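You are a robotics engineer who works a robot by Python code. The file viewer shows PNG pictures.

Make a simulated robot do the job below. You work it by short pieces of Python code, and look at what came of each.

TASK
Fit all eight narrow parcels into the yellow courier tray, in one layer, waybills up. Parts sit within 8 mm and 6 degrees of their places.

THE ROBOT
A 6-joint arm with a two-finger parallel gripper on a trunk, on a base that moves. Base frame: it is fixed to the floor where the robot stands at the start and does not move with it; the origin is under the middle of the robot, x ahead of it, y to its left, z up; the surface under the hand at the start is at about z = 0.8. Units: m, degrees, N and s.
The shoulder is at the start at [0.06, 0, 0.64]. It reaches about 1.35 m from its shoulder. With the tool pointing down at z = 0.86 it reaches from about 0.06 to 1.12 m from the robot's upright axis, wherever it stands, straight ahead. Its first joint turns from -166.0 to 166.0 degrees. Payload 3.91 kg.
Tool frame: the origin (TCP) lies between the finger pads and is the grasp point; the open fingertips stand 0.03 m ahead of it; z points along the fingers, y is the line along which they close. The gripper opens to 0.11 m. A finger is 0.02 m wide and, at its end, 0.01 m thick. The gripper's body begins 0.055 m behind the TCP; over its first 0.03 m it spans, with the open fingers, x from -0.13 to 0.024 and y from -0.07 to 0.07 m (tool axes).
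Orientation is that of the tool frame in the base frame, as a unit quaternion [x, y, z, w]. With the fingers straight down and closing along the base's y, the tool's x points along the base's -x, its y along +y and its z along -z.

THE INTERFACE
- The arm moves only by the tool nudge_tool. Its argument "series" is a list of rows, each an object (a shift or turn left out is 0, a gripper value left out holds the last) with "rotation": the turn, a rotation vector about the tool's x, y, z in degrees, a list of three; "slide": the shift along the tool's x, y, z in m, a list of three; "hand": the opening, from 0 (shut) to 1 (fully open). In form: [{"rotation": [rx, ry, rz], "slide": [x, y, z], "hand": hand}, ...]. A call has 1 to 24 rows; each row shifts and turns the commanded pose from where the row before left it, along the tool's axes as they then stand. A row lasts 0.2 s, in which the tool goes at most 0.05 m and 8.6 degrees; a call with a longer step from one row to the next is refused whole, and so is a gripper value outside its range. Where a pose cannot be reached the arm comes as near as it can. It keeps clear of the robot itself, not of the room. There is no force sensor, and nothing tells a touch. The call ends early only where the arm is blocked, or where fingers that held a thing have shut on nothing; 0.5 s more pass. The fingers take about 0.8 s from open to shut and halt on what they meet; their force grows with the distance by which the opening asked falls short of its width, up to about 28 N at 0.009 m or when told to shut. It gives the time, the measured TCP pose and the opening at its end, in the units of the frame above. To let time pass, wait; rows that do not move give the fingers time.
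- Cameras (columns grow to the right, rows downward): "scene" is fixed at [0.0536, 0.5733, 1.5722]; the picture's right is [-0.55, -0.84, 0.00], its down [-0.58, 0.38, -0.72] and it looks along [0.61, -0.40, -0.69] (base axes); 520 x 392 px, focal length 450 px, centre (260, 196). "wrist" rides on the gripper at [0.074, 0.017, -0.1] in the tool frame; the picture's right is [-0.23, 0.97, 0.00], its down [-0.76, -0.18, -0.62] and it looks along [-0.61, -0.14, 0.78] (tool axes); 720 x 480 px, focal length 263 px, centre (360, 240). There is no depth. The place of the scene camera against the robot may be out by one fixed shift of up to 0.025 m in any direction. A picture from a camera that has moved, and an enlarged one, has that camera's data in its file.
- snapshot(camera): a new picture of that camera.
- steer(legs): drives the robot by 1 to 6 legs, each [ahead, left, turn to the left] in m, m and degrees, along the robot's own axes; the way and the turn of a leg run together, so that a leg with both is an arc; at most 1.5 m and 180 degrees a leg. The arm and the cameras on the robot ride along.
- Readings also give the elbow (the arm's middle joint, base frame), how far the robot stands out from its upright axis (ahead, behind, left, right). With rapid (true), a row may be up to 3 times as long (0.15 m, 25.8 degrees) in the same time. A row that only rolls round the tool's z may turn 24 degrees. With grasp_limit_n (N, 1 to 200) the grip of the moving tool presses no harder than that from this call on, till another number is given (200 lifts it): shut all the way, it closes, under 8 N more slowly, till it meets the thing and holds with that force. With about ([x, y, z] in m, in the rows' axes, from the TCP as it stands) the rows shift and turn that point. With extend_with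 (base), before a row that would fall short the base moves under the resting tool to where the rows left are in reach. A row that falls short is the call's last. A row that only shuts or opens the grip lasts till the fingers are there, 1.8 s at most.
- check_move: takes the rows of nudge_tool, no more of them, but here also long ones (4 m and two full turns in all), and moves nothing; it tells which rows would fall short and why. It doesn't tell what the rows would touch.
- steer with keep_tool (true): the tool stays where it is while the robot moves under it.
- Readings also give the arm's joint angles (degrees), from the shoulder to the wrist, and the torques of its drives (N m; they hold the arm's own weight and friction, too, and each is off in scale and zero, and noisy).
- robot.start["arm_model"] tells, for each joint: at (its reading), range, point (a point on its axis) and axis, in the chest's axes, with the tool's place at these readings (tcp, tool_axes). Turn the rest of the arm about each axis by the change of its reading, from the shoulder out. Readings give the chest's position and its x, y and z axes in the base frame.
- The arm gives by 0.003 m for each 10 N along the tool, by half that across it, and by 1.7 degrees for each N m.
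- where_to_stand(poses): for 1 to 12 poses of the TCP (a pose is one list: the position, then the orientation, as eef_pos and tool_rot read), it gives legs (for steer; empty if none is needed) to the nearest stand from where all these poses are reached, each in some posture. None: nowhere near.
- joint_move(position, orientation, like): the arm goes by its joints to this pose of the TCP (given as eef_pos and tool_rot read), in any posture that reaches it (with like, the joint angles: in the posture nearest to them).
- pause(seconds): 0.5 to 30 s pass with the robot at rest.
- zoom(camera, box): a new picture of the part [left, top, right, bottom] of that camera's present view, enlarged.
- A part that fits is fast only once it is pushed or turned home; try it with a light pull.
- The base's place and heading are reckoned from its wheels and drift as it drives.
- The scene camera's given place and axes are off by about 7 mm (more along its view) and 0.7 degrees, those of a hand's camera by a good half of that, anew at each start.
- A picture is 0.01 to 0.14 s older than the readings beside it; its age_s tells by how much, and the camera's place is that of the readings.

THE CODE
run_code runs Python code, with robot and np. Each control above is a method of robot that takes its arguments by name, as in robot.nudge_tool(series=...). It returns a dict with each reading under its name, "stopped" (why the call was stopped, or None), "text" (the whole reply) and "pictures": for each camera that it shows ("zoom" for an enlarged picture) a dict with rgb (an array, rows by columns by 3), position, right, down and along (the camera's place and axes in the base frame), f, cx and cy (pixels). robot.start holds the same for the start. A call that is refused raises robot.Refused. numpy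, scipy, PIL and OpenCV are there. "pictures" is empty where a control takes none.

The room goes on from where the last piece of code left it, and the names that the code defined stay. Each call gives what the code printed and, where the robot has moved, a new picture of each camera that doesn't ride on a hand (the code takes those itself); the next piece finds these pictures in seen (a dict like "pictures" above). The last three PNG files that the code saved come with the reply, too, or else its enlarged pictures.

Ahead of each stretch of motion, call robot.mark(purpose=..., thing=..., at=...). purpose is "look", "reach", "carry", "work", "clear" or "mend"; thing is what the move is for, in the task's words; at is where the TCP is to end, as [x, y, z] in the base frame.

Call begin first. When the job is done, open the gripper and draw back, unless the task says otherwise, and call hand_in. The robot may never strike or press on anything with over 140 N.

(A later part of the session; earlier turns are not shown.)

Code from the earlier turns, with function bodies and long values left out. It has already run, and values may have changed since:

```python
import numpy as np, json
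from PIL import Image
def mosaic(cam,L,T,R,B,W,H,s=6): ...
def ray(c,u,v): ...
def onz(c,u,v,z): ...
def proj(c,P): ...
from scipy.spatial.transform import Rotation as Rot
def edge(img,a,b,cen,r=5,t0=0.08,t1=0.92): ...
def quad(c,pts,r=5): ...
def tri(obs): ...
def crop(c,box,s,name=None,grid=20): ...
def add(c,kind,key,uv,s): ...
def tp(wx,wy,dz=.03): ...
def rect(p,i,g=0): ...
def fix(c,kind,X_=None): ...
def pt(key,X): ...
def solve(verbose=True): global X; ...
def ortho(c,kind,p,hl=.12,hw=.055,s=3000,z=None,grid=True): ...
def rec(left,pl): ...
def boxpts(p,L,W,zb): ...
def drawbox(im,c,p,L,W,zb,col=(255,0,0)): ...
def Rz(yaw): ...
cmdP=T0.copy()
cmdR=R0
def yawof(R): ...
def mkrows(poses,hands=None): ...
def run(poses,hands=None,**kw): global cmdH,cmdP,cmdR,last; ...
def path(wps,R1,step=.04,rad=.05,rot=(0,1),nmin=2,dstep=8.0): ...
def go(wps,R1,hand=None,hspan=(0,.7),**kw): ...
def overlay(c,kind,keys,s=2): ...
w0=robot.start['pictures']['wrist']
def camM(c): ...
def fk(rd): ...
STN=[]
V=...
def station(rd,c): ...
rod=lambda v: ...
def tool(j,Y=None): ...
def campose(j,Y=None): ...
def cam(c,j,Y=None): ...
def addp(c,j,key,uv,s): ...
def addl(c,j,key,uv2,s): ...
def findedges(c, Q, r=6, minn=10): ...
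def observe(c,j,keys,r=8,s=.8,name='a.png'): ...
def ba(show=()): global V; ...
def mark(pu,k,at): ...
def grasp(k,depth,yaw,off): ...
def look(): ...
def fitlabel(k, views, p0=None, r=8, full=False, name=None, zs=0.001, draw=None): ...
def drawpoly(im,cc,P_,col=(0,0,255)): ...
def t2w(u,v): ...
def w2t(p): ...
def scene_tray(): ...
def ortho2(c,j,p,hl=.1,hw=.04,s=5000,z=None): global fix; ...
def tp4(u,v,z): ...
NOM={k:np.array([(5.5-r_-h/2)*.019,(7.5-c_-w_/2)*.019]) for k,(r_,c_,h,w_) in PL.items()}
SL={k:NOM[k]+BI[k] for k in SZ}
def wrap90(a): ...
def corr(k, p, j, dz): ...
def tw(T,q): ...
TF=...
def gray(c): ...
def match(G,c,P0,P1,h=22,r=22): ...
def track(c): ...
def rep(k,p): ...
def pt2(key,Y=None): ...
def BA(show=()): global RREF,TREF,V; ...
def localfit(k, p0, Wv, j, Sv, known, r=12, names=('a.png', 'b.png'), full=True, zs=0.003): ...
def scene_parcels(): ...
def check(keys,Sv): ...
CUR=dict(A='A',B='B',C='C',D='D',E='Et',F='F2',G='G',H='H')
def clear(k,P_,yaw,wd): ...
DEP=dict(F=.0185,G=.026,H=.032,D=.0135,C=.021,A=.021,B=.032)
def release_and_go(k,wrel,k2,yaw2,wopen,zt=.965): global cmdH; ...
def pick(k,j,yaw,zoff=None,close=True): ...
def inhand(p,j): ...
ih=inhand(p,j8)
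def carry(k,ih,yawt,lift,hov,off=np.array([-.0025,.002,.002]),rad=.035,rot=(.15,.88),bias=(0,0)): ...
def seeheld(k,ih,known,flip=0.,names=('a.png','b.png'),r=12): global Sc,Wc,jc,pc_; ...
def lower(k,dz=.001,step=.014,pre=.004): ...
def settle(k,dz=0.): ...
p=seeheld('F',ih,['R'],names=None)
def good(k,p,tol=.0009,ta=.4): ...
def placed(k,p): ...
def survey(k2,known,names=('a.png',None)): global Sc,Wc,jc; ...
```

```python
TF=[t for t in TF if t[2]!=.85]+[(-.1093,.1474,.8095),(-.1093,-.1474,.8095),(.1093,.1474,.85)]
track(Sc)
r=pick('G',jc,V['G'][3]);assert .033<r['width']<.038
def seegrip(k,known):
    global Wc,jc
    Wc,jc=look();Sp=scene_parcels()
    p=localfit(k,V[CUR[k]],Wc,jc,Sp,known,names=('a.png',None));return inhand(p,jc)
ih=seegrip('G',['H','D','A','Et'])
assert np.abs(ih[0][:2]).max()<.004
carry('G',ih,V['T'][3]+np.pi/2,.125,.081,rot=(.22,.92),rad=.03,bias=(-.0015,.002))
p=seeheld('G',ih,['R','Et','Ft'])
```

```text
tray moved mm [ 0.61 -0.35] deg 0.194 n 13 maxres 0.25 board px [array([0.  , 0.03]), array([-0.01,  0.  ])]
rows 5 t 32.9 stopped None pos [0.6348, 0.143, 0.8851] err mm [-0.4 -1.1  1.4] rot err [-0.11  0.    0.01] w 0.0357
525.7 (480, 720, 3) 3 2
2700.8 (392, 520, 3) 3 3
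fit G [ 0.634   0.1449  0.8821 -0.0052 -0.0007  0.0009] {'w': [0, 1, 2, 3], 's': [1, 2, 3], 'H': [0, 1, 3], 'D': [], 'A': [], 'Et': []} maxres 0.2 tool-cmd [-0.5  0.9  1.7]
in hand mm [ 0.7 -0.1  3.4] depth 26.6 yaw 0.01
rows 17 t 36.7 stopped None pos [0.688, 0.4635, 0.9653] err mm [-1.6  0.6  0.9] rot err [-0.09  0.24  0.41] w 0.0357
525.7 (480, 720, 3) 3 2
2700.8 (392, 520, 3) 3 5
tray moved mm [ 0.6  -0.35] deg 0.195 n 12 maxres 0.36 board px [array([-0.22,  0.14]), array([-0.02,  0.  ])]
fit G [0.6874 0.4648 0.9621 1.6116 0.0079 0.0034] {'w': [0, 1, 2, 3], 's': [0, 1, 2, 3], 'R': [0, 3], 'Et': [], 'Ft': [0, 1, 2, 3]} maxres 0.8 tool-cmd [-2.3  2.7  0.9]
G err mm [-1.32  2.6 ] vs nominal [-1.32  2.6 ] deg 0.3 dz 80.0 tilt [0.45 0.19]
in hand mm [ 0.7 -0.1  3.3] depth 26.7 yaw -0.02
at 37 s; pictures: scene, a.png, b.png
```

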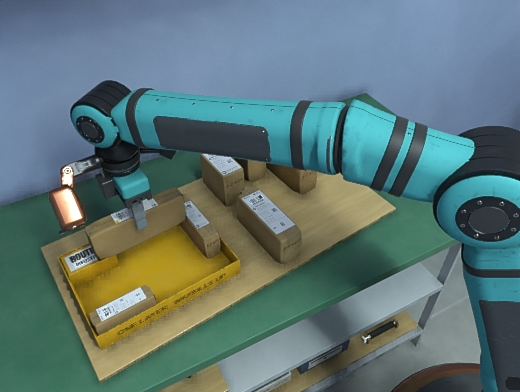

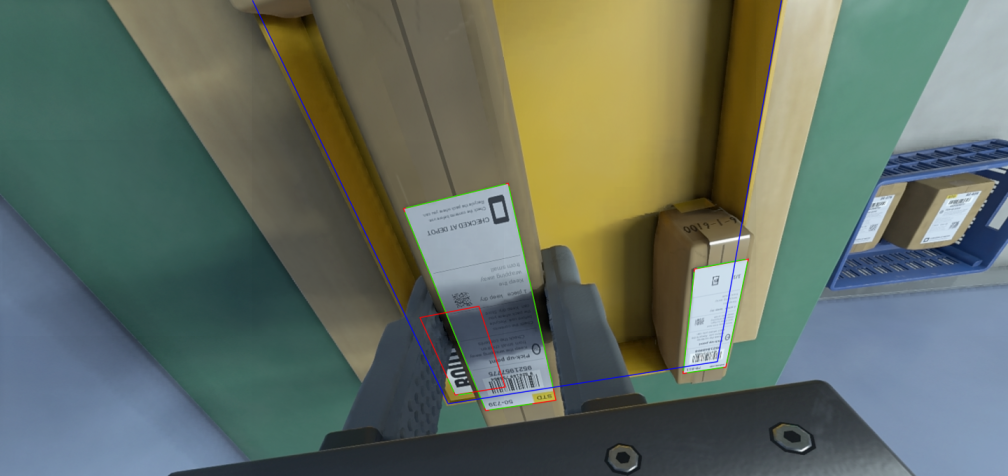

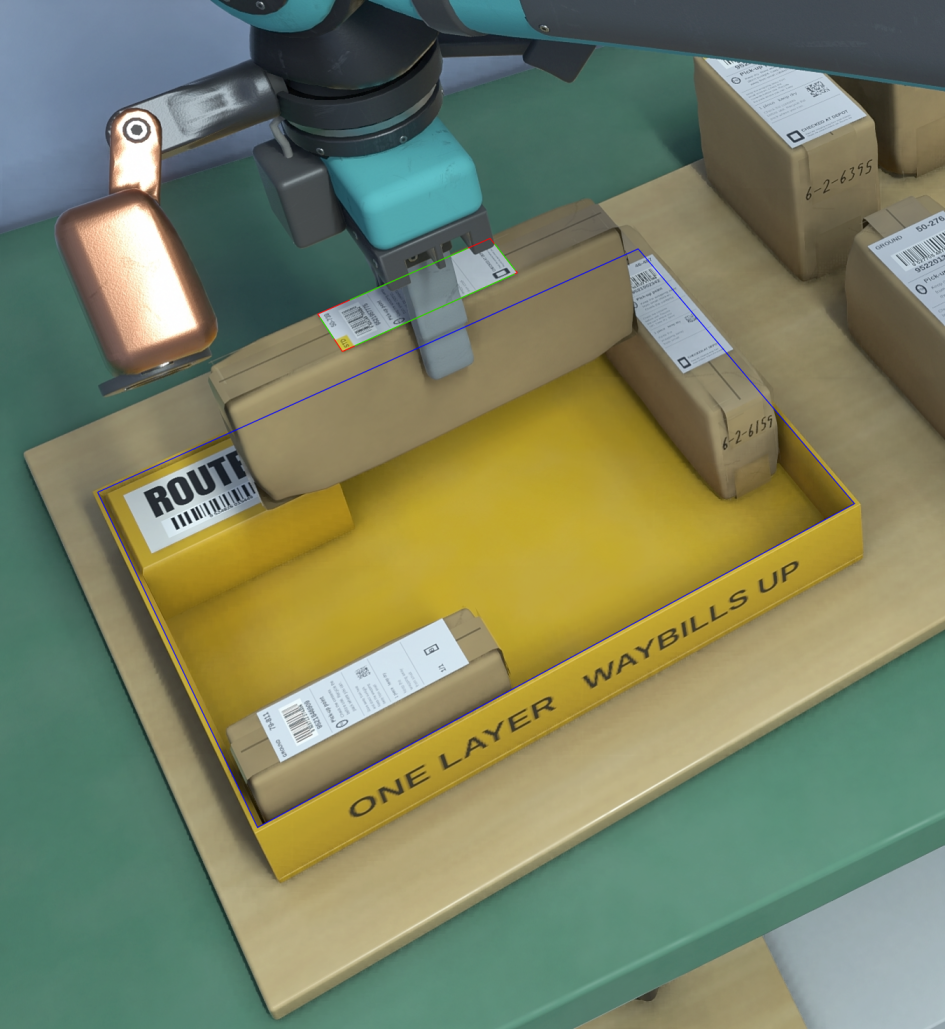

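```python
SL['G']=NOM['G']+[0,-.0002]
q,Q=corr('G',pc_,jc,.0015);mark('carry','G',q+tool(jc)[0]-cmdP)
go([q+[-.001,.0016,.02],q],Q,step=.02,rad=.01,rot=(0,.3))
p=seeheld('G',ih,['R','Et','Ft'],names=(None,'b.png'))
```

```text
corr mm [  1.4  -2.7 -74.5] yaw -0.3
rows 6 t 38.3 stopped None pos [0.6886, 0.4611, 0.8914] err mm [-2.4  1.   1.5] rot err [0.24 0.08 0.06] w 0.0357
525.7 (480, 720, 3) 3 2
2700.8 (392, 520, 3) 3 5
tray moved mm [ 0.64 -0.37] deg 0.187 n 10 maxres 0.98 board px [array([-0.  ,  0.03]), array([-0.02,  0.01])]
fit G [ 0.6882  0.4624  0.8881  1.6012 -0.0004 -0.0031] {'w': [0, 1, 2, 3], 's': [0, 1, 2, 3], 'R': [1], 'Et': [], 'Ft': [0, 1, 3]} maxres 0.6 tool-cmd [-3.   2.9  1.6]
G err mm [-0.66  0.37] vs nominal [-0.66  0.17] deg -0.28 dz 6.0 tilt [-0.02 -0.18]
in hand mm [ 0.7 -0.1  3.4] depth 26.6 yaw -0.0
at 38 s; pictures: scene, b.png
```

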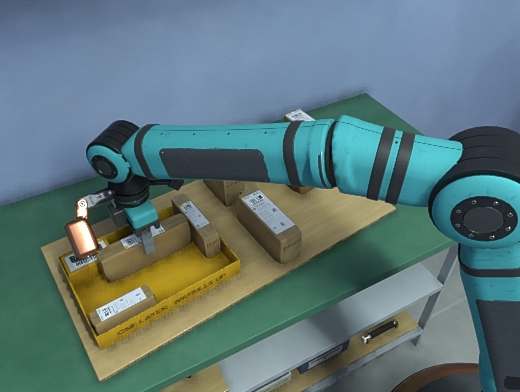

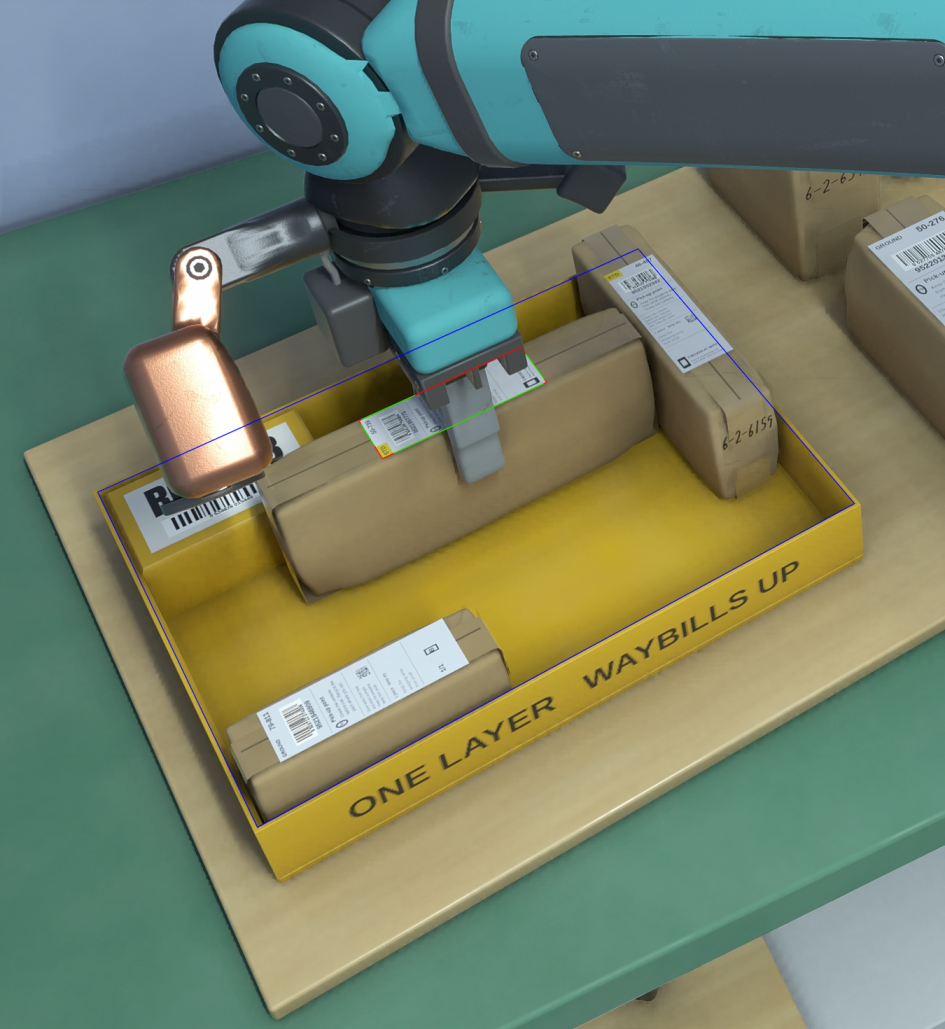

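```python
settle('G',-.0002);p=seeheld('G',ih,['R','Et','Ft'],names=None)
assert good('G',p,.001,.35)
placed('G',p)
print(clear('H',V['H'][:3]+[0,0,.03-DEP['H']],V['H'][3],.074))
r=release_and_go('G',.052,'H',V['H'][3],.074,zt=.965)
q=survey('H',['D','A','Et'])
```

```text
corr mm [ 0.7 -0.3 -2.2] yaw 0.28
rows 1 t 38.9 stopped None pos [0.6898, 0.4615, 0.8895] err mm [-1.9  1.7  1.8] rot err [ 0.09 -0.4   0.11] w 0.0357
525.7 (480, 720, 3) 3 2
2700.8 (392, 520, 3) 3 5
tray moved mm [ 0.64 -0.34] deg 0.197 n 11 maxres 0.78 board px [array([-0.01,  0.04]), array([-0.01,  0.01])]
fit G [ 0.6891  0.462   0.8862  1.6089 -0.0041  0.0003] {'w': [0, 1, 2, 3], 's': [0, 1, 2, 3], 'R': [1], 'Et': [], 'Ft': [0, 1, 3]} maxres 0.9 tool-cmd [-2.8  2.9  1.8]
G err mm [ 0.22 -0.08] vs nominal [ 0.22 -0.28] deg 0.15 dz 4.1 tilt [-0.23  0.01]
in hand mm [ 0.7 -0.1  3.4] depth 26.6 yaw 0.01
{}
rows 1 t 39.5 stopped None pos [0.6904, 0.4612, 0.889] err mm [-1.3  1.4  1.3] rot err [ 0.08 -0.08  0.11] w 0.0519
rows 15 t 43.0 stopped None pos [0.607, 0.2172, 0.9442] err mm [-2.3  0.   1.1] rot err [-0.12  0.23 -0.13] w 0.0737
2700.8 (392, 520, 3) 3 5
tray moved mm [ 0.61 -0.36] deg 0.191 n 13 maxres 0.24 board px [array([0.01, 0.04]), array([-0.01, -0.  ])]
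fit Et [0.6934 0.3481 0.8801 0.0351 0.     0.    ] edges [[0, 1, 2, 3]] maxres 0.3
E err mm [-0.03  0.39] vs nominal [ 0.57 -0.21] deg -0.01 dz 4.0 tilt []
fit Ft [ 0.57    0.5534  0.8742 -1.5413 -0.     -0.    ] edges [[0, 1, 2, 3]] maxres 0.0
F err mm [-0.54 -0.68] vs nominal [-1.44  0.32] deg -0.34 dz 4.0 tilt []
fit Gt [ 0.689   0.4615  0.8861  1.6093 -0.      0.    ] edges [[0, 1, 2, 3]] maxres 0.2
G err mm [ 0.18 -0.54] vs nominal [ 0.18 -0.74] deg 0.18 dz 4.0 tilt []
525.7 (480, 720, 3) 3 2
2700.8 (392, 520, 3) 3 3
fit H [ 0.6073  0.2192  0.8901  0.0329  0.     -0.    ] {'w': [0, 1, 2, 3], 's': [0, 1, 2, 3], 'D': [1, 2], 'A': [], 'Et': [1, 2, 3]} maxres 0.2 tool-cmd [-2.1  1.2  1.8]
moved [-0. -0.  0.] 0.03
at 43 s; pictures: scene, a.png
```

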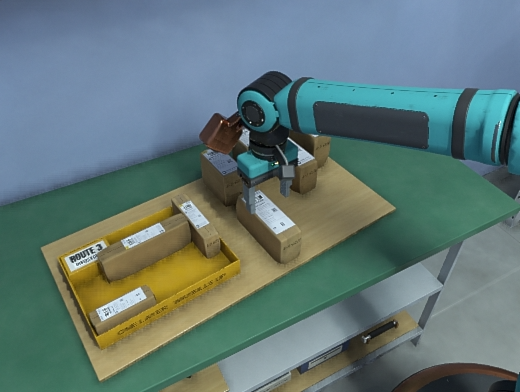

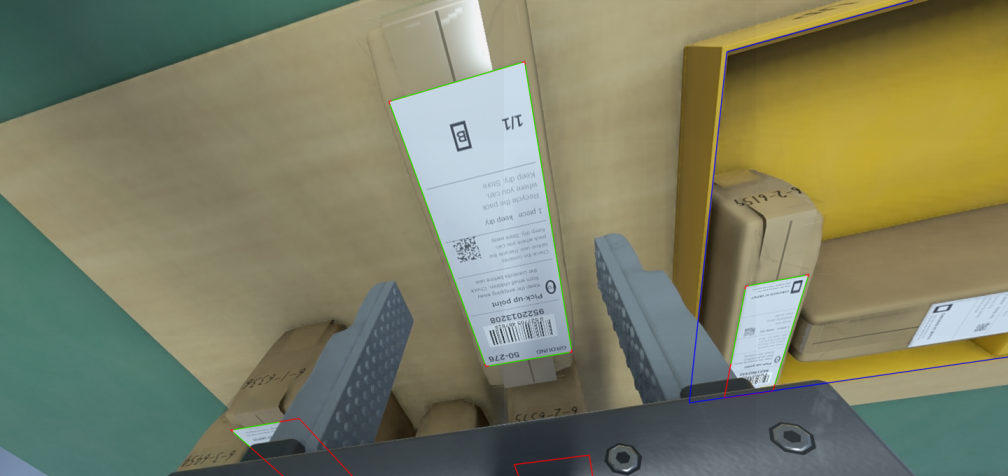

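```python
r=pick('H',jc,V['H'][3]);assert .051<r['width']<.057
ih=seegrip('H',['D','A','Et'])
assert np.abs(ih[0][:2]).max()<.004
SL['H']=NOM['H']+[-.0006,0]
carry('H',ih,V['T'][3]+np.pi/2,.105,.080,rot=(.15,.95),rad=.04,off=np.array([-.0023,.0025,.0014]))
p=seeheld('H',ih,['R','Et','Ft','Gt'])
```

```text
rows 5 t 45.4 stopped None pos [0.6069, 0.2183, 0.8884] err mm [-2.6  0.3  2.1] rot err [ 0.11  0.   -0.02] w 0.0548
525.7 (480, 720, 3) 3 2
2700.8 (392, 520, 3) 3 3
fit H [0.6069 0.2193 0.8901 0.0331 0.0007 0.0004] {'w': [1, 2, 3], 's': [1, 2, 3], 'D': [], 'A': [], 'Et': [2, 3]} maxres 0.9 tool-cmd [-3.7  1.4  1.3]
in hand mm [-1.1 -0.1 -2.5] depth 32.5 yaw 0.01
rows 15 t 48.9 stopped None pos [0.5852, 0.4084, 0.966] err mm [-2.5  0.9 -0.2] rot err [ 0.   -0.16  0.09] w 0.0548
525.7 (480, 720, 3) 3 2
2700.8 (392, 520, 3) 3 5
tray moved mm [ 0.6  -0.36] deg 0.189 n 13 maxres 0.36 board px [array([0.02, 0.03]), array([-0.01,  0.01])]
fit H [ 0.5843  0.4109  0.9694  1.6076 -0.0011  0.0005] {'w': [1, 2, 3], 's': [0, 1, 2, 3], 'R': [], 'Et': [0, 1, 3], 'Ft': [], 'Gt': [1, 2, 3]} maxres 0.5 tool-cmd [-3.4  2.4  0.6]
H err mm [-1.09 -0.08] vs nominal [-1.69 -0.08] deg 0.08 dz 79.3 tilt [-0.07  0.03]
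in hand mm [-1.  -0.1 -2.6] depth 32.6 yaw -0.02
at 49 s; pictures: scene, a.png, b.png
```

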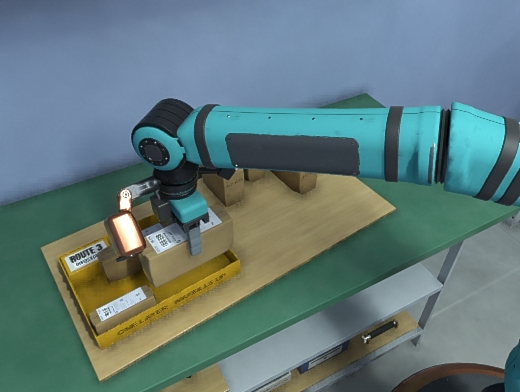

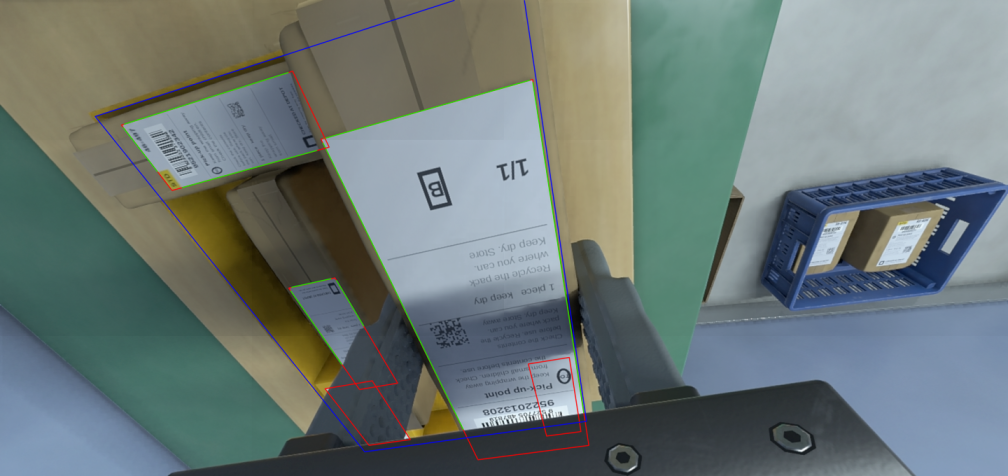

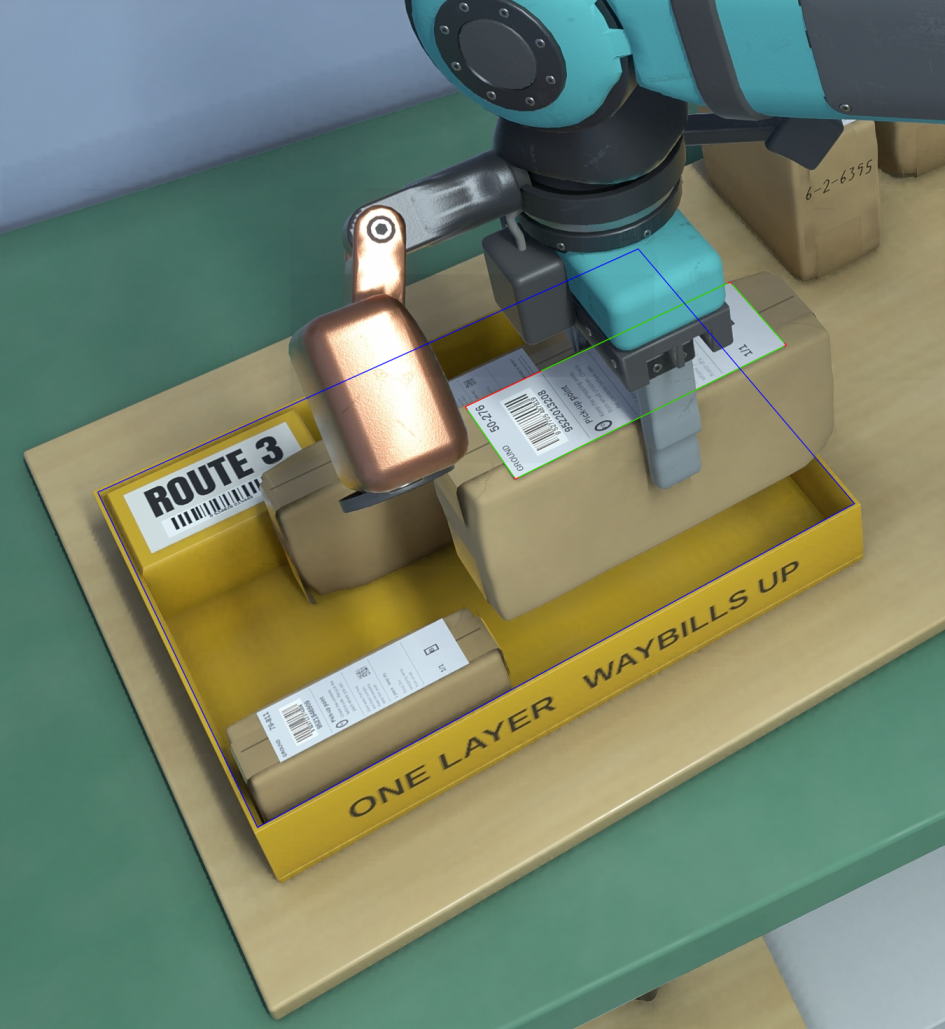

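```python
MOFF=np.array([-.0026,.0028,.0017])
def lower(k,dz=.001,step=.016,pre=.004,bl=.5):
    q,Q=corr(k,pc_,jc,dz);o=tool(jc)[0]-cmdP;mark('carry',k,q+o)
    q=q+(o-MOFF)*[bl,bl,1]
    Q=Rot.from_rotvec((Q*cmdR.inv()).as_rotvec()*.6)*cmdR
    return go([[*q[:2],cmdP[2]-pre],q],Q,step=step,rad=.002,rot=(0,.1))
lower('H',.0005);p=seeheld('H',ih,['R','Et','Ft','Gt'],names=(None,'b.png'))
```

```text
corr mm [  1.1   0.1 -74.8] yaw -0.08
rows 7 t 50.7 stopped None pos [0.5864, 0.4088, 0.8917] err mm [-2.   1.4  1.4] rot err [0.08 0.08 0.13] w 0.0548
525.7 (480, 720, 3) 3 2
2700.8 (392, 520, 3) 3 5
tray moved mm [ 0.6  -0.37] deg 0.188 n 13 maxres 0.34 board px [array([0.03, 0.03]), array([-0.02,  0.02])]
fit H [0.5859 0.411  0.8943 1.6077 0.0009 0.    ] {'w': [1, 2, 3], 's': [0, 1, 2, 3], 'R': [], 'Et': [1, 2, 3], 'Ft': [], 'Gt': [1, 2, 3]} maxres 0.5 tool-cmd [-2.5  2.6  1.5]
H err mm [ 0.47 -0.03] vs nominal [-0.13 -0.03] deg 0.09 dz 4.2 tilt [0.05 0.  ]
in hand mm [-1.1 -0.1 -2.5] depth 32.5 yaw -0.0
at 51 s; pictures: scene, b.png
```

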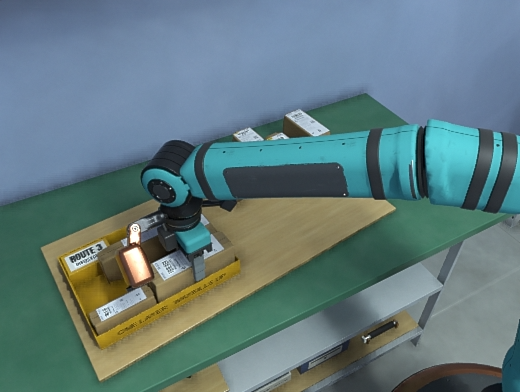

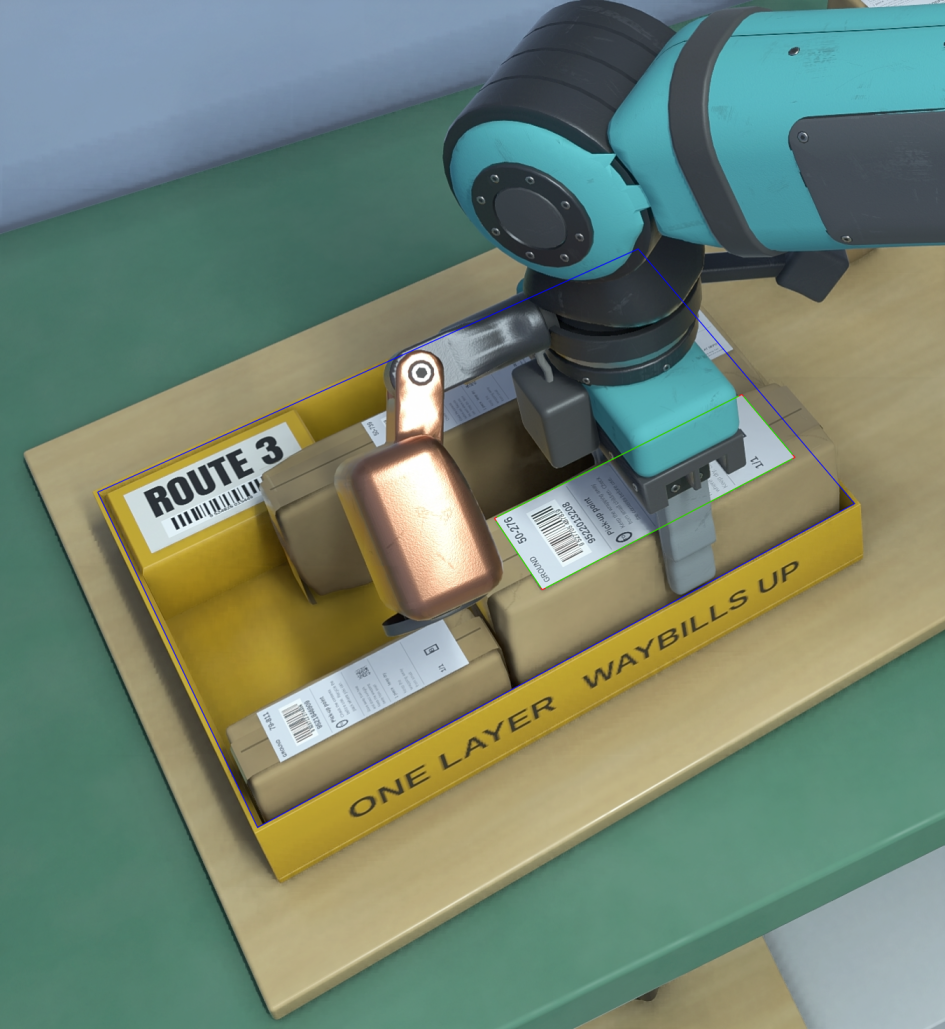

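```python
c0=cam(w0,0);print('wall',onz(c0,80,208,0),onz(c0,265,182,0),'table corner',onz(c0,317,308,.8))
placed('H',p)
print(clear('D',V['D'][:3]+[0,0,.03-DEP['D']],V['D'][3],.070))
r=release_and_go('H',.070,'D',V['D'][3],.070,zt=.975)
q=survey('D',['A','B','C'])
```

```text
wall [ 0.8799 -1.7722  0.    ] [ 0.9624 -0.7754  0.    ] table corner [ 0.9542 -0.3978  0.8   ]
{'B': 23.2, 'C': 7.2}
rows 1 t 51.3 stopped None pos [0.5867, 0.4082, 0.8904] err mm [-1.7  0.8  0.1] rot err [0.08 0.08 0.13] w 0.0698
rows 15 t 54.9 stopped None pos [0.7491, 0.0597, 0.9526] err mm [-1.3  1.5  1.7] rot err [0.23 0.01 0.07] w 0.0698
2700.8 (392, 520, 3) 3 5
tray moved mm [ 0.62 -0.35] deg 0.194 n 13 maxres 0.32 board px [array([0.01, 0.04]), array([-0.01,  0.02])]
fit Et [0.6934 0.3481 0.8801 0.035  0.     0.    ] edges [[0, 1, 2, 3]] maxres 0.3
E err mm [-0.06  0.39] vs nominal [ 0.54 -0.21] deg -0.02 dz 4.0 tilt []
fit Ft [ 0.57    0.5534  0.8742 -1.5413 -0.     -0.    ] edges [[0, 1, 2, 3]] maxres 0.0
F err mm [-0.55 -0.68] vs nominal [-1.45  0.32] deg -0.34 dz 4.0 tilt []
fit Gt [ 0.689   0.4615  0.8861  1.6094 -0.      0.    ] edges [[0, 1, 2, 3]] maxres 0.2
G err mm [ 0.17 -0.54] vs nominal [ 0.17 -0.74] deg 0.18 dz 4.0 tilt []
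fit Ht [0.5863 0.411  0.8941 1.607  0.     0.    ] edges [[0, 1, 2, 3]] maxres 0.3
H err mm [ 0.83 -0.05] vs nominal [ 0.23 -0.05] deg 0.05 dz 4.0 tilt []
525.7 (480, 720, 3) 3 2
2700.8 (392, 520, 3) 3 3
fit D [0.7484 0.0602 0.8979 0.0448 0.     0.    ] {'w': [0, 1, 2, 3], 's': [1, 2, 3], 'A': [0, 1, 2, 3], 'B': [1, 2, 3], 'C': [1, 2, 3]} maxres 1.1 tool-cmd [-1.2  2.6  0.9]
moved [ 0. -0. -0.] -0.0
at 55 s; pictures: scene, a.png
```

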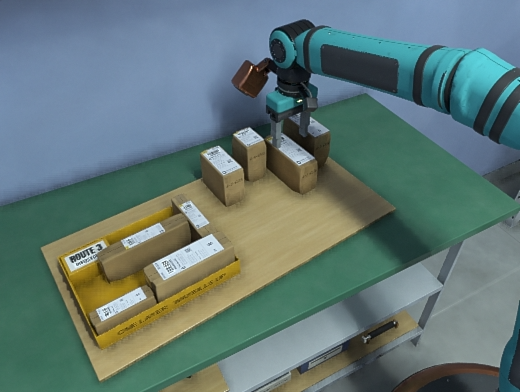

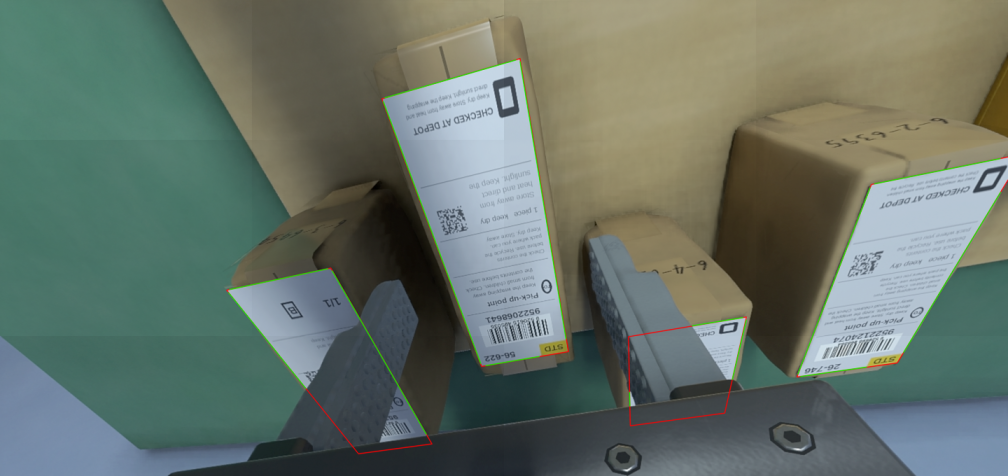

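```python
DEP['D']=.014
r=pick('D',jc,V['D'][3],.0014);assert .051<r['width']<.057
ih=seegrip('D',['A','B','C'])
assert np.abs(ih[0][:2]).max()<.004 and .0120<.03-ih[0][2]<.0162
SL['D']=NOM['D']+[.0005,0]
carry('D',ih,V['T'][3]+np.pi/2,.150,.086,rot=(.25,.92),rad=.03,off=MOFF-[0,0,.001])
p=seeheld('D',ih,['R','Et','Ft','Gt','Ht'])
```

```text
rows 4 t 56.7 stopped None pos [0.7481, 0.0589, 0.9139] err mm [-1.5  1.3  1.4] rot err [-0.11 -0.12 -0.05] w 0.0546
525.7 (480, 720, 3) 3 2
2700.8 (392, 520, 3) 3 3
fit D [ 0.7483  0.0599  0.8979  0.0459  0.004  -0.    ] {'w': [0, 1, 2, 3], 's': [1, 2, 3], 'A': [0, 1, 2], 'B': [], 'C': [1, 2, 3]} maxres 1.3 tool-cmd [-1.9  2.5  1.2]
in hand mm [-0.6 -0.1 15.8] depth 14.2 yaw -0.04
rows 18 t 60.8 stopped None pos [0.737, 0.4415, 1.0012] err mm [-2.9 -0.1  2.1] rot err [ 0.09 -0.24  0.04] w 0.0546
525.7 (480, 720, 3) 3 2
2700.8 (392, 520, 3) 3 5
tray moved mm [ 0.62 -0.36] deg 0.194 n 13 maxres 0.33 board px [array([-0.03,  0.05]), array([-0.02,  0.02])]
fit D [ 0.7363  0.4447  0.9848  1.6073  0.0012 -0.0011] {'w': [0, 1, 2, 3], 's': [0, 1, 2, 3], 'R': [], 'Et': [3], 'Ft': [0, 1, 2, 3], 'Gt': [1, 2, 3], 'Ht': [0, 1, 3]} maxres 2.0 tool-cmd [-3.8  2.5  1.7]
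D err mm [-1.11 -0.25] vs nominal [-0.61 -0.25] deg 0.06 dz 86.8 tilt [ 0.07 -0.06]
in hand mm [-0.5 -0.1 15.9] depth 14.1 yaw -0.05
at 61 s; pictures: scene, a.png, b.png
```

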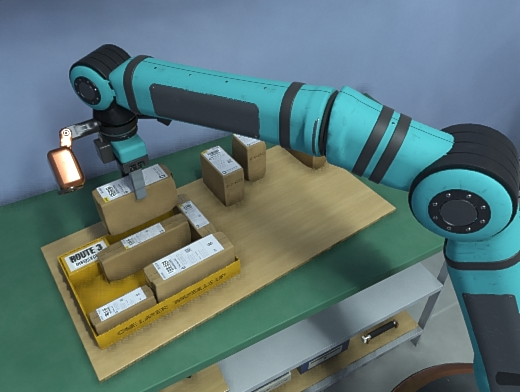

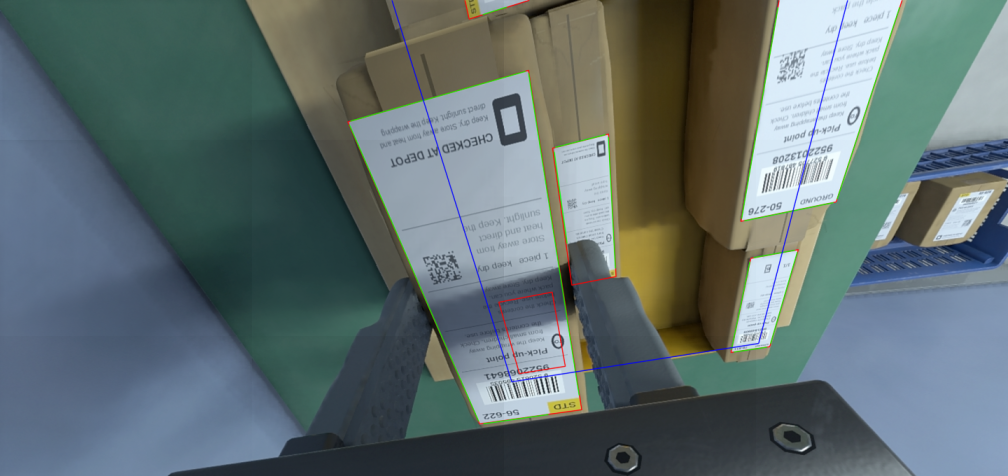

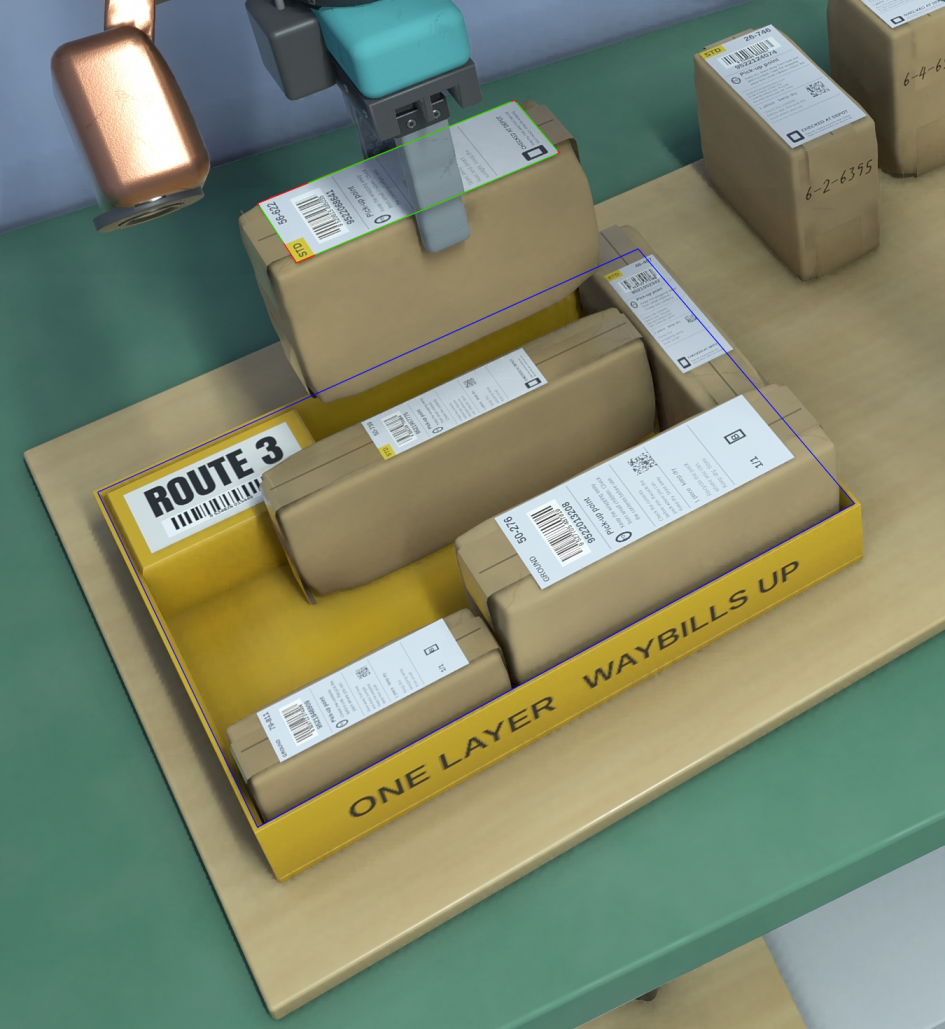

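```python
lower('D',.0005,bl=.2);p=seeheld('D',ih,['R','Et','Ft','Gt','Ht'],names=(None,'b.png'))
s0=robot.start['pictures']['scene'];cs=cam(s0,'s')
print('table far edge',onz(cs,0,206,.8),onz(cs,365,93,.8))
z=robot.zoom(camera='scene',box=[400,130,520,220])['pictures']['zoom'];ZW=z
Image.fromarray(crop(z,(0,0,520,392),2,grid=40)).save('a.png')
```

```text
corr mm [  1.1   0.3 -82.3] yaw -0.06
rows 7 t 62.8 stopped None pos [0.7395, 0.4423, 0.9189] err mm [-1.3  0.5  2.2] rot err [ 0.09 -0.24  0.07] w 0.0546
525.7 (480, 720, 3) 3 2
2700.8 (392, 520, 3) 3 5
tray moved mm [ 0.62 -0.35] deg 0.194 n 13 maxres 0.29 board px [array([0.02, 0.02]), array([-0.02,  0.01])]
fit D [ 0.7379  0.4452  0.9025  1.6076  0.002  -0.0009] {'w': [0, 1, 2, 3], 's': [0, 1, 2, 3], 'R': [], 'Et': [], 'Ft': [0, 1, 3], 'Gt': [1, 2, 3], 'Ht': [0, 1]} maxres 4.0 tool-cmd [-3.1  2.9  1.8]
D err mm [0.43 0.27] vs nominal [0.93 0.27] deg 0.08 dz 4.6 tilt [ 0.11 -0.05]
in hand mm [-0.5 -0.1 15.9] depth 14.1 yaw -0.07
table far edge [1.0515 0.6974 0.8   ] [ 0.9584 -0.3941  0.8   ]
at 63 s; pictures: scene, b.png, a.png
```

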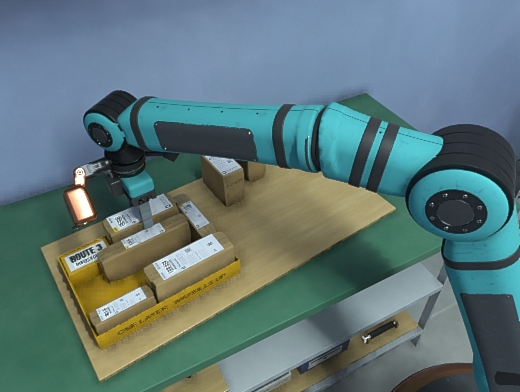

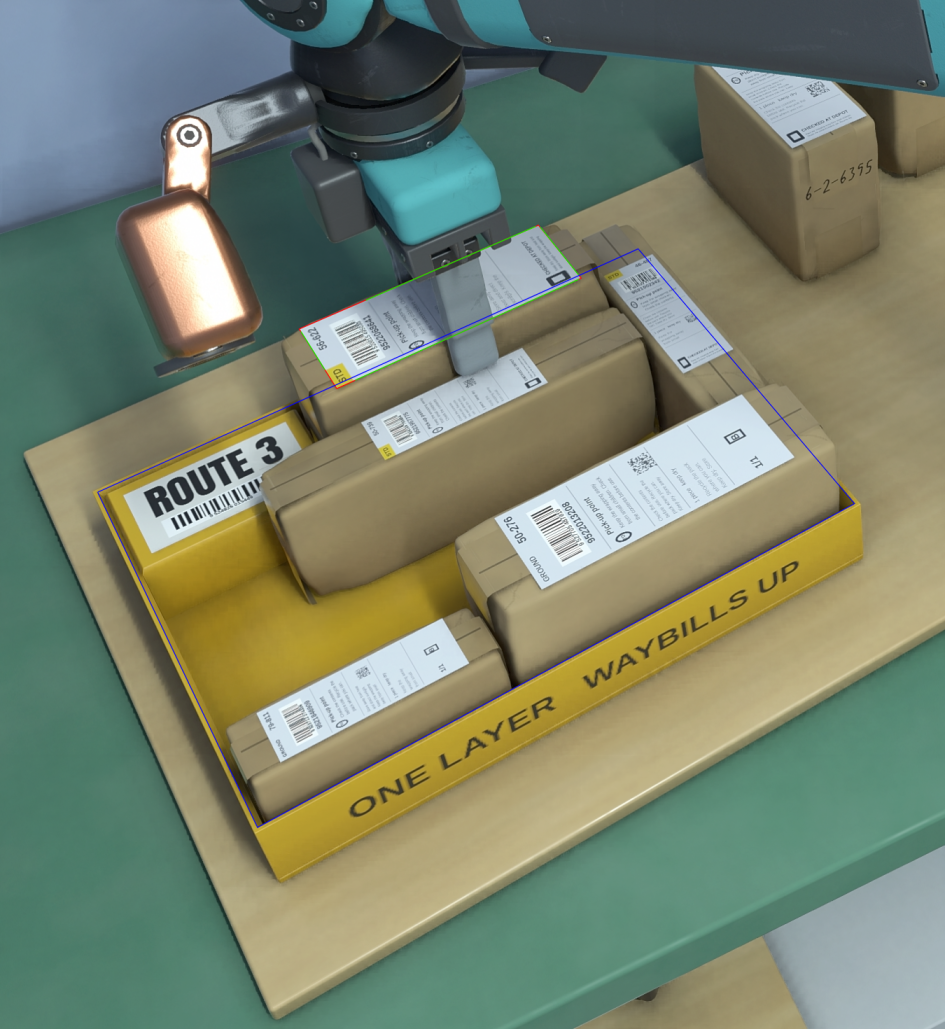

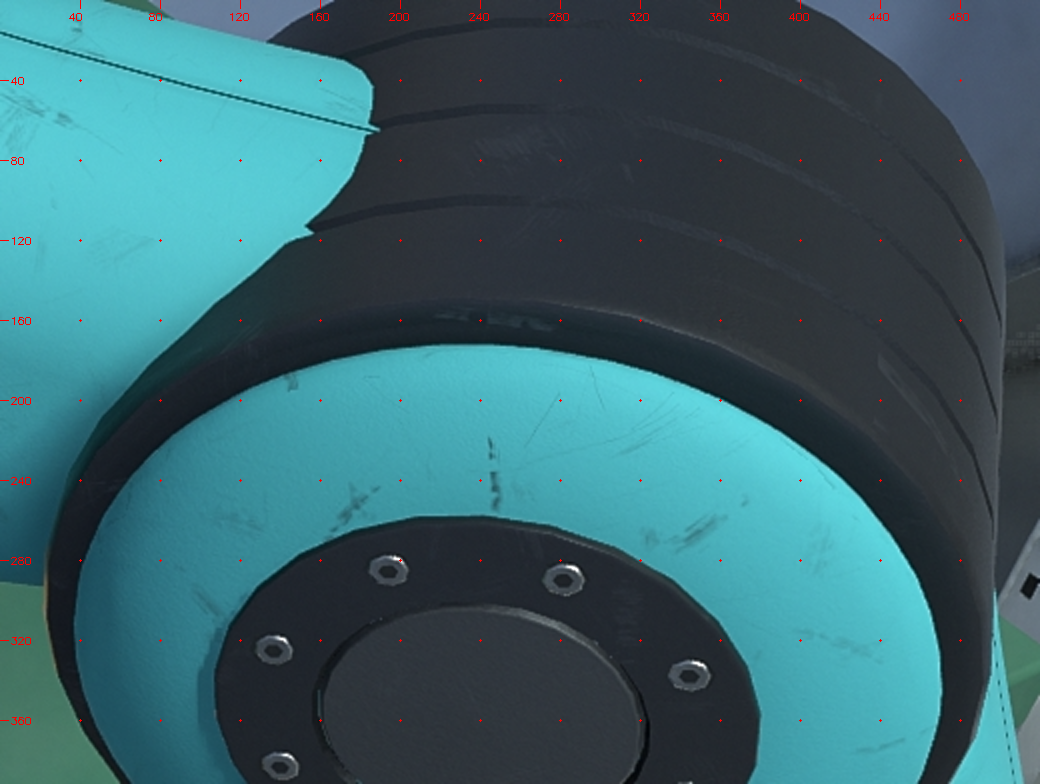

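```python
placed('D',p)
r=release_and_go('D',.070,'C',V['C'][3],.074,zt=.99)
q=survey('C',['A','B'])
```

```text
rows 1 t 63.4 stopped None pos [0.7398, 0.4424, 0.919] err mm [-1.   0.6  2.3] rot err [ 0.   -0.16  0.07] w 0.0696
rows 16 t 67.5 stopped None pos [0.7974, -0.0251, 0.9686] err mm [-0.   2.   1.7] rot err [0.23 0.   0.28] w 0.0727
2700.8 (392, 520, 3) 3 5
tray moved mm [ 0.61 -0.35] deg 0.192 n 13 maxres 0.24 board px [array([0.01, 0.02]), array([-0.01, -0.  ])]
fit Dt [0.7381 0.4451 0.9019 1.6064 0.     0.    ] edges [[0, 1, 2, 3]] maxres 0.4
D err mm [0.71 0.13] vs nominal [1.21 0.13] deg 0.01 dz 4.0 tilt []
fit Et [0.6934 0.3481 0.8801 0.0351 0.     0.    ] edges [[0, 1, 2, 3]] maxres 0.2
E err mm [-0.05  0.39] vs nominal [ 0.55 -0.21] deg -0.02 dz 4.0 tilt []
fit Ft [ 0.57    0.5534  0.8742 -1.5413  0.     -0.    ] edges [[0, 1, 2, 3]] maxres 0.1
F err mm [-0.54 -0.68] vs nominal [-1.44  0.32] deg -0.34 dz 4.0 tilt []
fit Gt [ 0.689   0.4615  0.8861  1.6092 -0.      0.    ] edges [[0, 1, 2, 3]] maxres 0.2
G err mm [ 0.18 -0.55] vs nominal [ 0.18 -0.75] deg 0.17 dz 4.0 tilt []
fit Ht [0.5863 0.411  0.8941 1.6071 0.     0.    ] edges [[0, 1, 2, 3]] maxres 0.3
H err mm [ 0.84 -0.06] vs nominal [ 0.24 -0.06] deg 0.05 dz 4.0 tilt []
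525.7 (480, 720, 3) 3 2
2700.8 (392, 520, 3) 3 3
fit C [ 0.7956 -0.0251  0.9139  0.0326  0.     -0.    ] {'w': [0, 1, 2, 3], 's': [1, 2, 3], 'A': [], 'B': [0, 1, 2, 3]} maxres 1.1 tool-cmd [-0.9  3.2  0.9]
moved [ 0.1 -0.  -0. ] -0.03
at 68 s; pictures: scene, a.png
```

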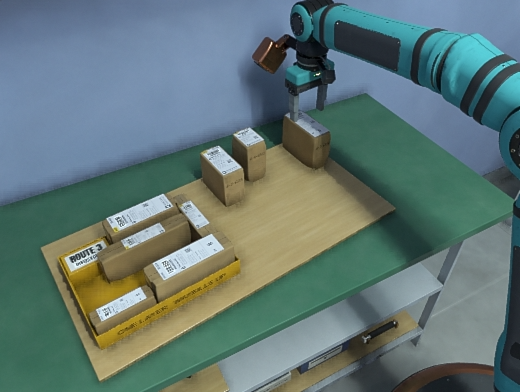

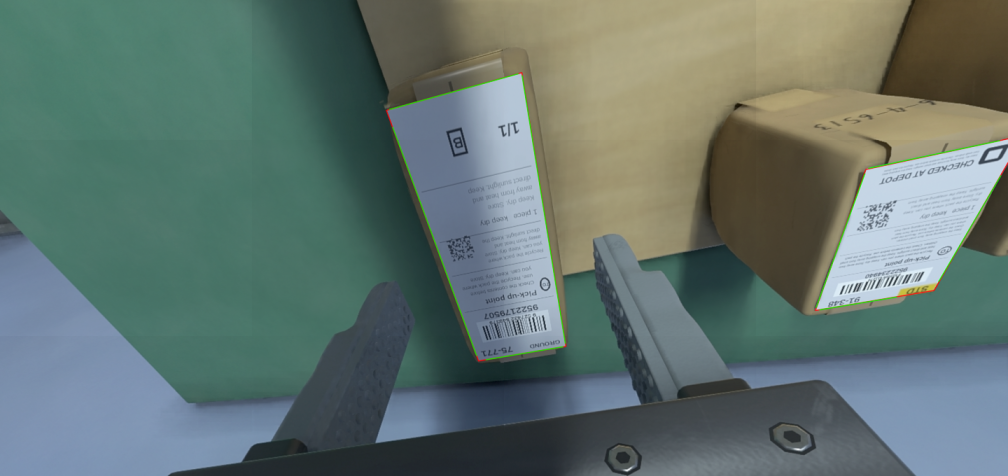

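```python
r=pick('C',jc,V['C'][3],.0012);assert .051<r['width']<.057
ih=seegrip('C',['A','B'])
assert np.abs(ih[0][:2]).max()<.004 and .017<.03-ih[0][2]<.0235
SL['C']=NOM['C']+[.00025,-.0005]
carry('C',ih,V['T'][3]+np.pi/2,.145,.095,rot=(.2,.9),rad=.045,off=MOFF-[.0004,0,.0006])
p=seeheld('C',ih,['R','Et','Ft','Gt','Ht','Dt'])
```

```text
rows 5 t 69.6 stopped None pos [0.7973, -0.0264, 0.9236] err mm [1.  1.8 1.9] rot err [0.11 0.   0.39] w 0.0548
525.7 (480, 720, 3) 3 2
2700.8 (392, 520, 3) 3 3
fit C [ 0.7957 -0.0254  0.9136  0.0342  0.0033 -0.0003] {'w': [1, 2, 3], 's': [1, 2, 3], 'A': [], 'B': [0, 1]} maxres 1.2 tool-cmd [0.  3.  2.4]
in hand mm [ 0.6 -0.1 10.5] depth 19.5 yaw -0.35
rows 18 t 74.5 stopped None pos [0.641, 0.4316, 1.018] err mm [-4.5  2.2 -0.3] rot err [-0.08 -0.24  0.05] w 0.0548
525.7 (480, 720, 3) 3 2
2700.8 (392, 520, 3) 3 5
tray moved mm [ 0.6  -0.35] deg 0.194 n 13 maxres 0.29 board px [array([0.02, 0.02]), array([-0.01,  0.04])]
fit C [ 0.6419  0.4334  1.0076  1.6063 -0.0011  0.0003] {'w': [1, 2, 3], 's': [0, 1, 2, 3], 'R': [3], 'Et': [0, 1, 2, 3], 'Ft': [1], 'Gt': [], 'Ht': [0, 1, 3], 'Dt': [1, 2, 3]} maxres 1.0 tool-cmd [-3.7  4.7 -0.5]
C err mm [-0.59  1.82] vs nominal [-0.34  1.32] deg 0.0 dz 93.6 tilt [-0.06  0.02]
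in hand mm [ 0.7 -0.1 10.2] depth 19.8 yaw -0.39
at 75 s; pictures: scene, a.png, b.png
```

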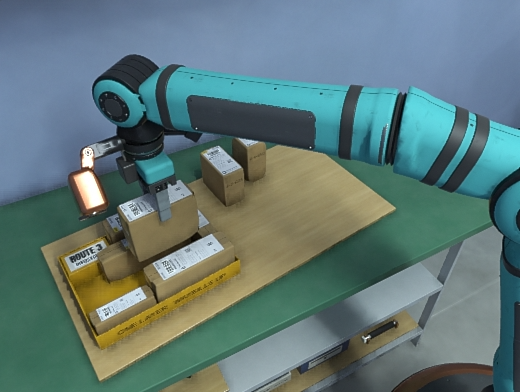

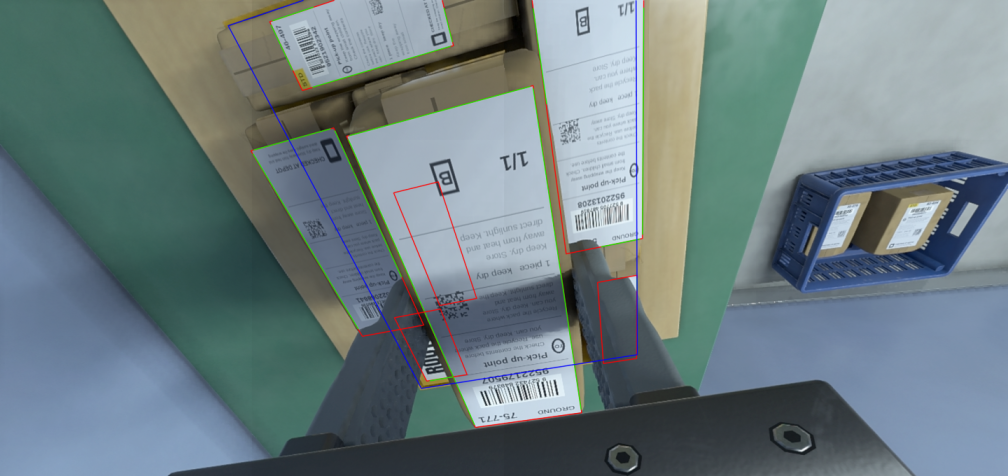

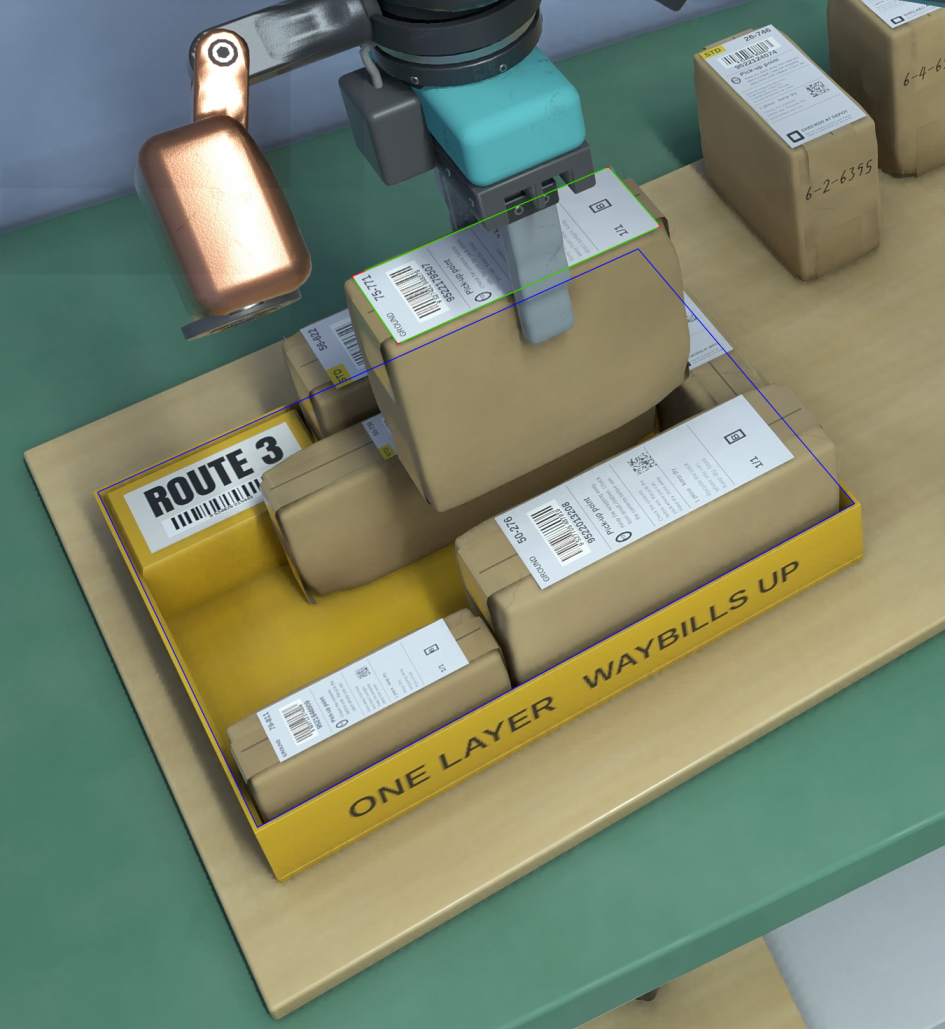

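```python
lower('C',.0012,bl=.45);p=seeheld('C',ih,['R','Et','Ft','Gt','Ht','Dt'],names=(None,'b.png'))
```

```text
corr mm [  0.7  -1.8 -88.4] yaw -0.0
rows 8 t 76.5 stopped None pos [0.6443, 0.4304, 0.9308] err mm [-1.3  2.   3.2] rot err [-0.08 -0.24  0.05] w 0.0548
525.7 (480, 720, 3) 3 2
2700.8 (392, 520, 3) 3 5
tray moved mm [ 0.6  -0.36] deg 0.19 n 12 maxres 0.3 board px [array([0.02, 0.02]), array([-0.02,  0.05])]
fit C [ 0.6437  0.4305  0.9195  1.6061 -0.0004  0.0012] {'w': [1, 2, 3], 's': [0, 1, 2, 3], 'R': [], 'Et': [0, 1, 2, 3], 'Ft': [1], 'Gt': [0], 'Ht': [0, 1, 3], 'Dt': [1, 2, 3]} maxres 0.9 tool-cmd [-2.1  2.7  2.1]
C err mm [ 1.09 -1.15] vs nominal [ 1.34 -1.65] deg -0.01 dz 5.6 tilt [-0.02  0.07]
in hand mm [ 0.7 -0.  10.2] depth 19.8 yaw -0.38
at 77 s; pictures: scene, b.png
```

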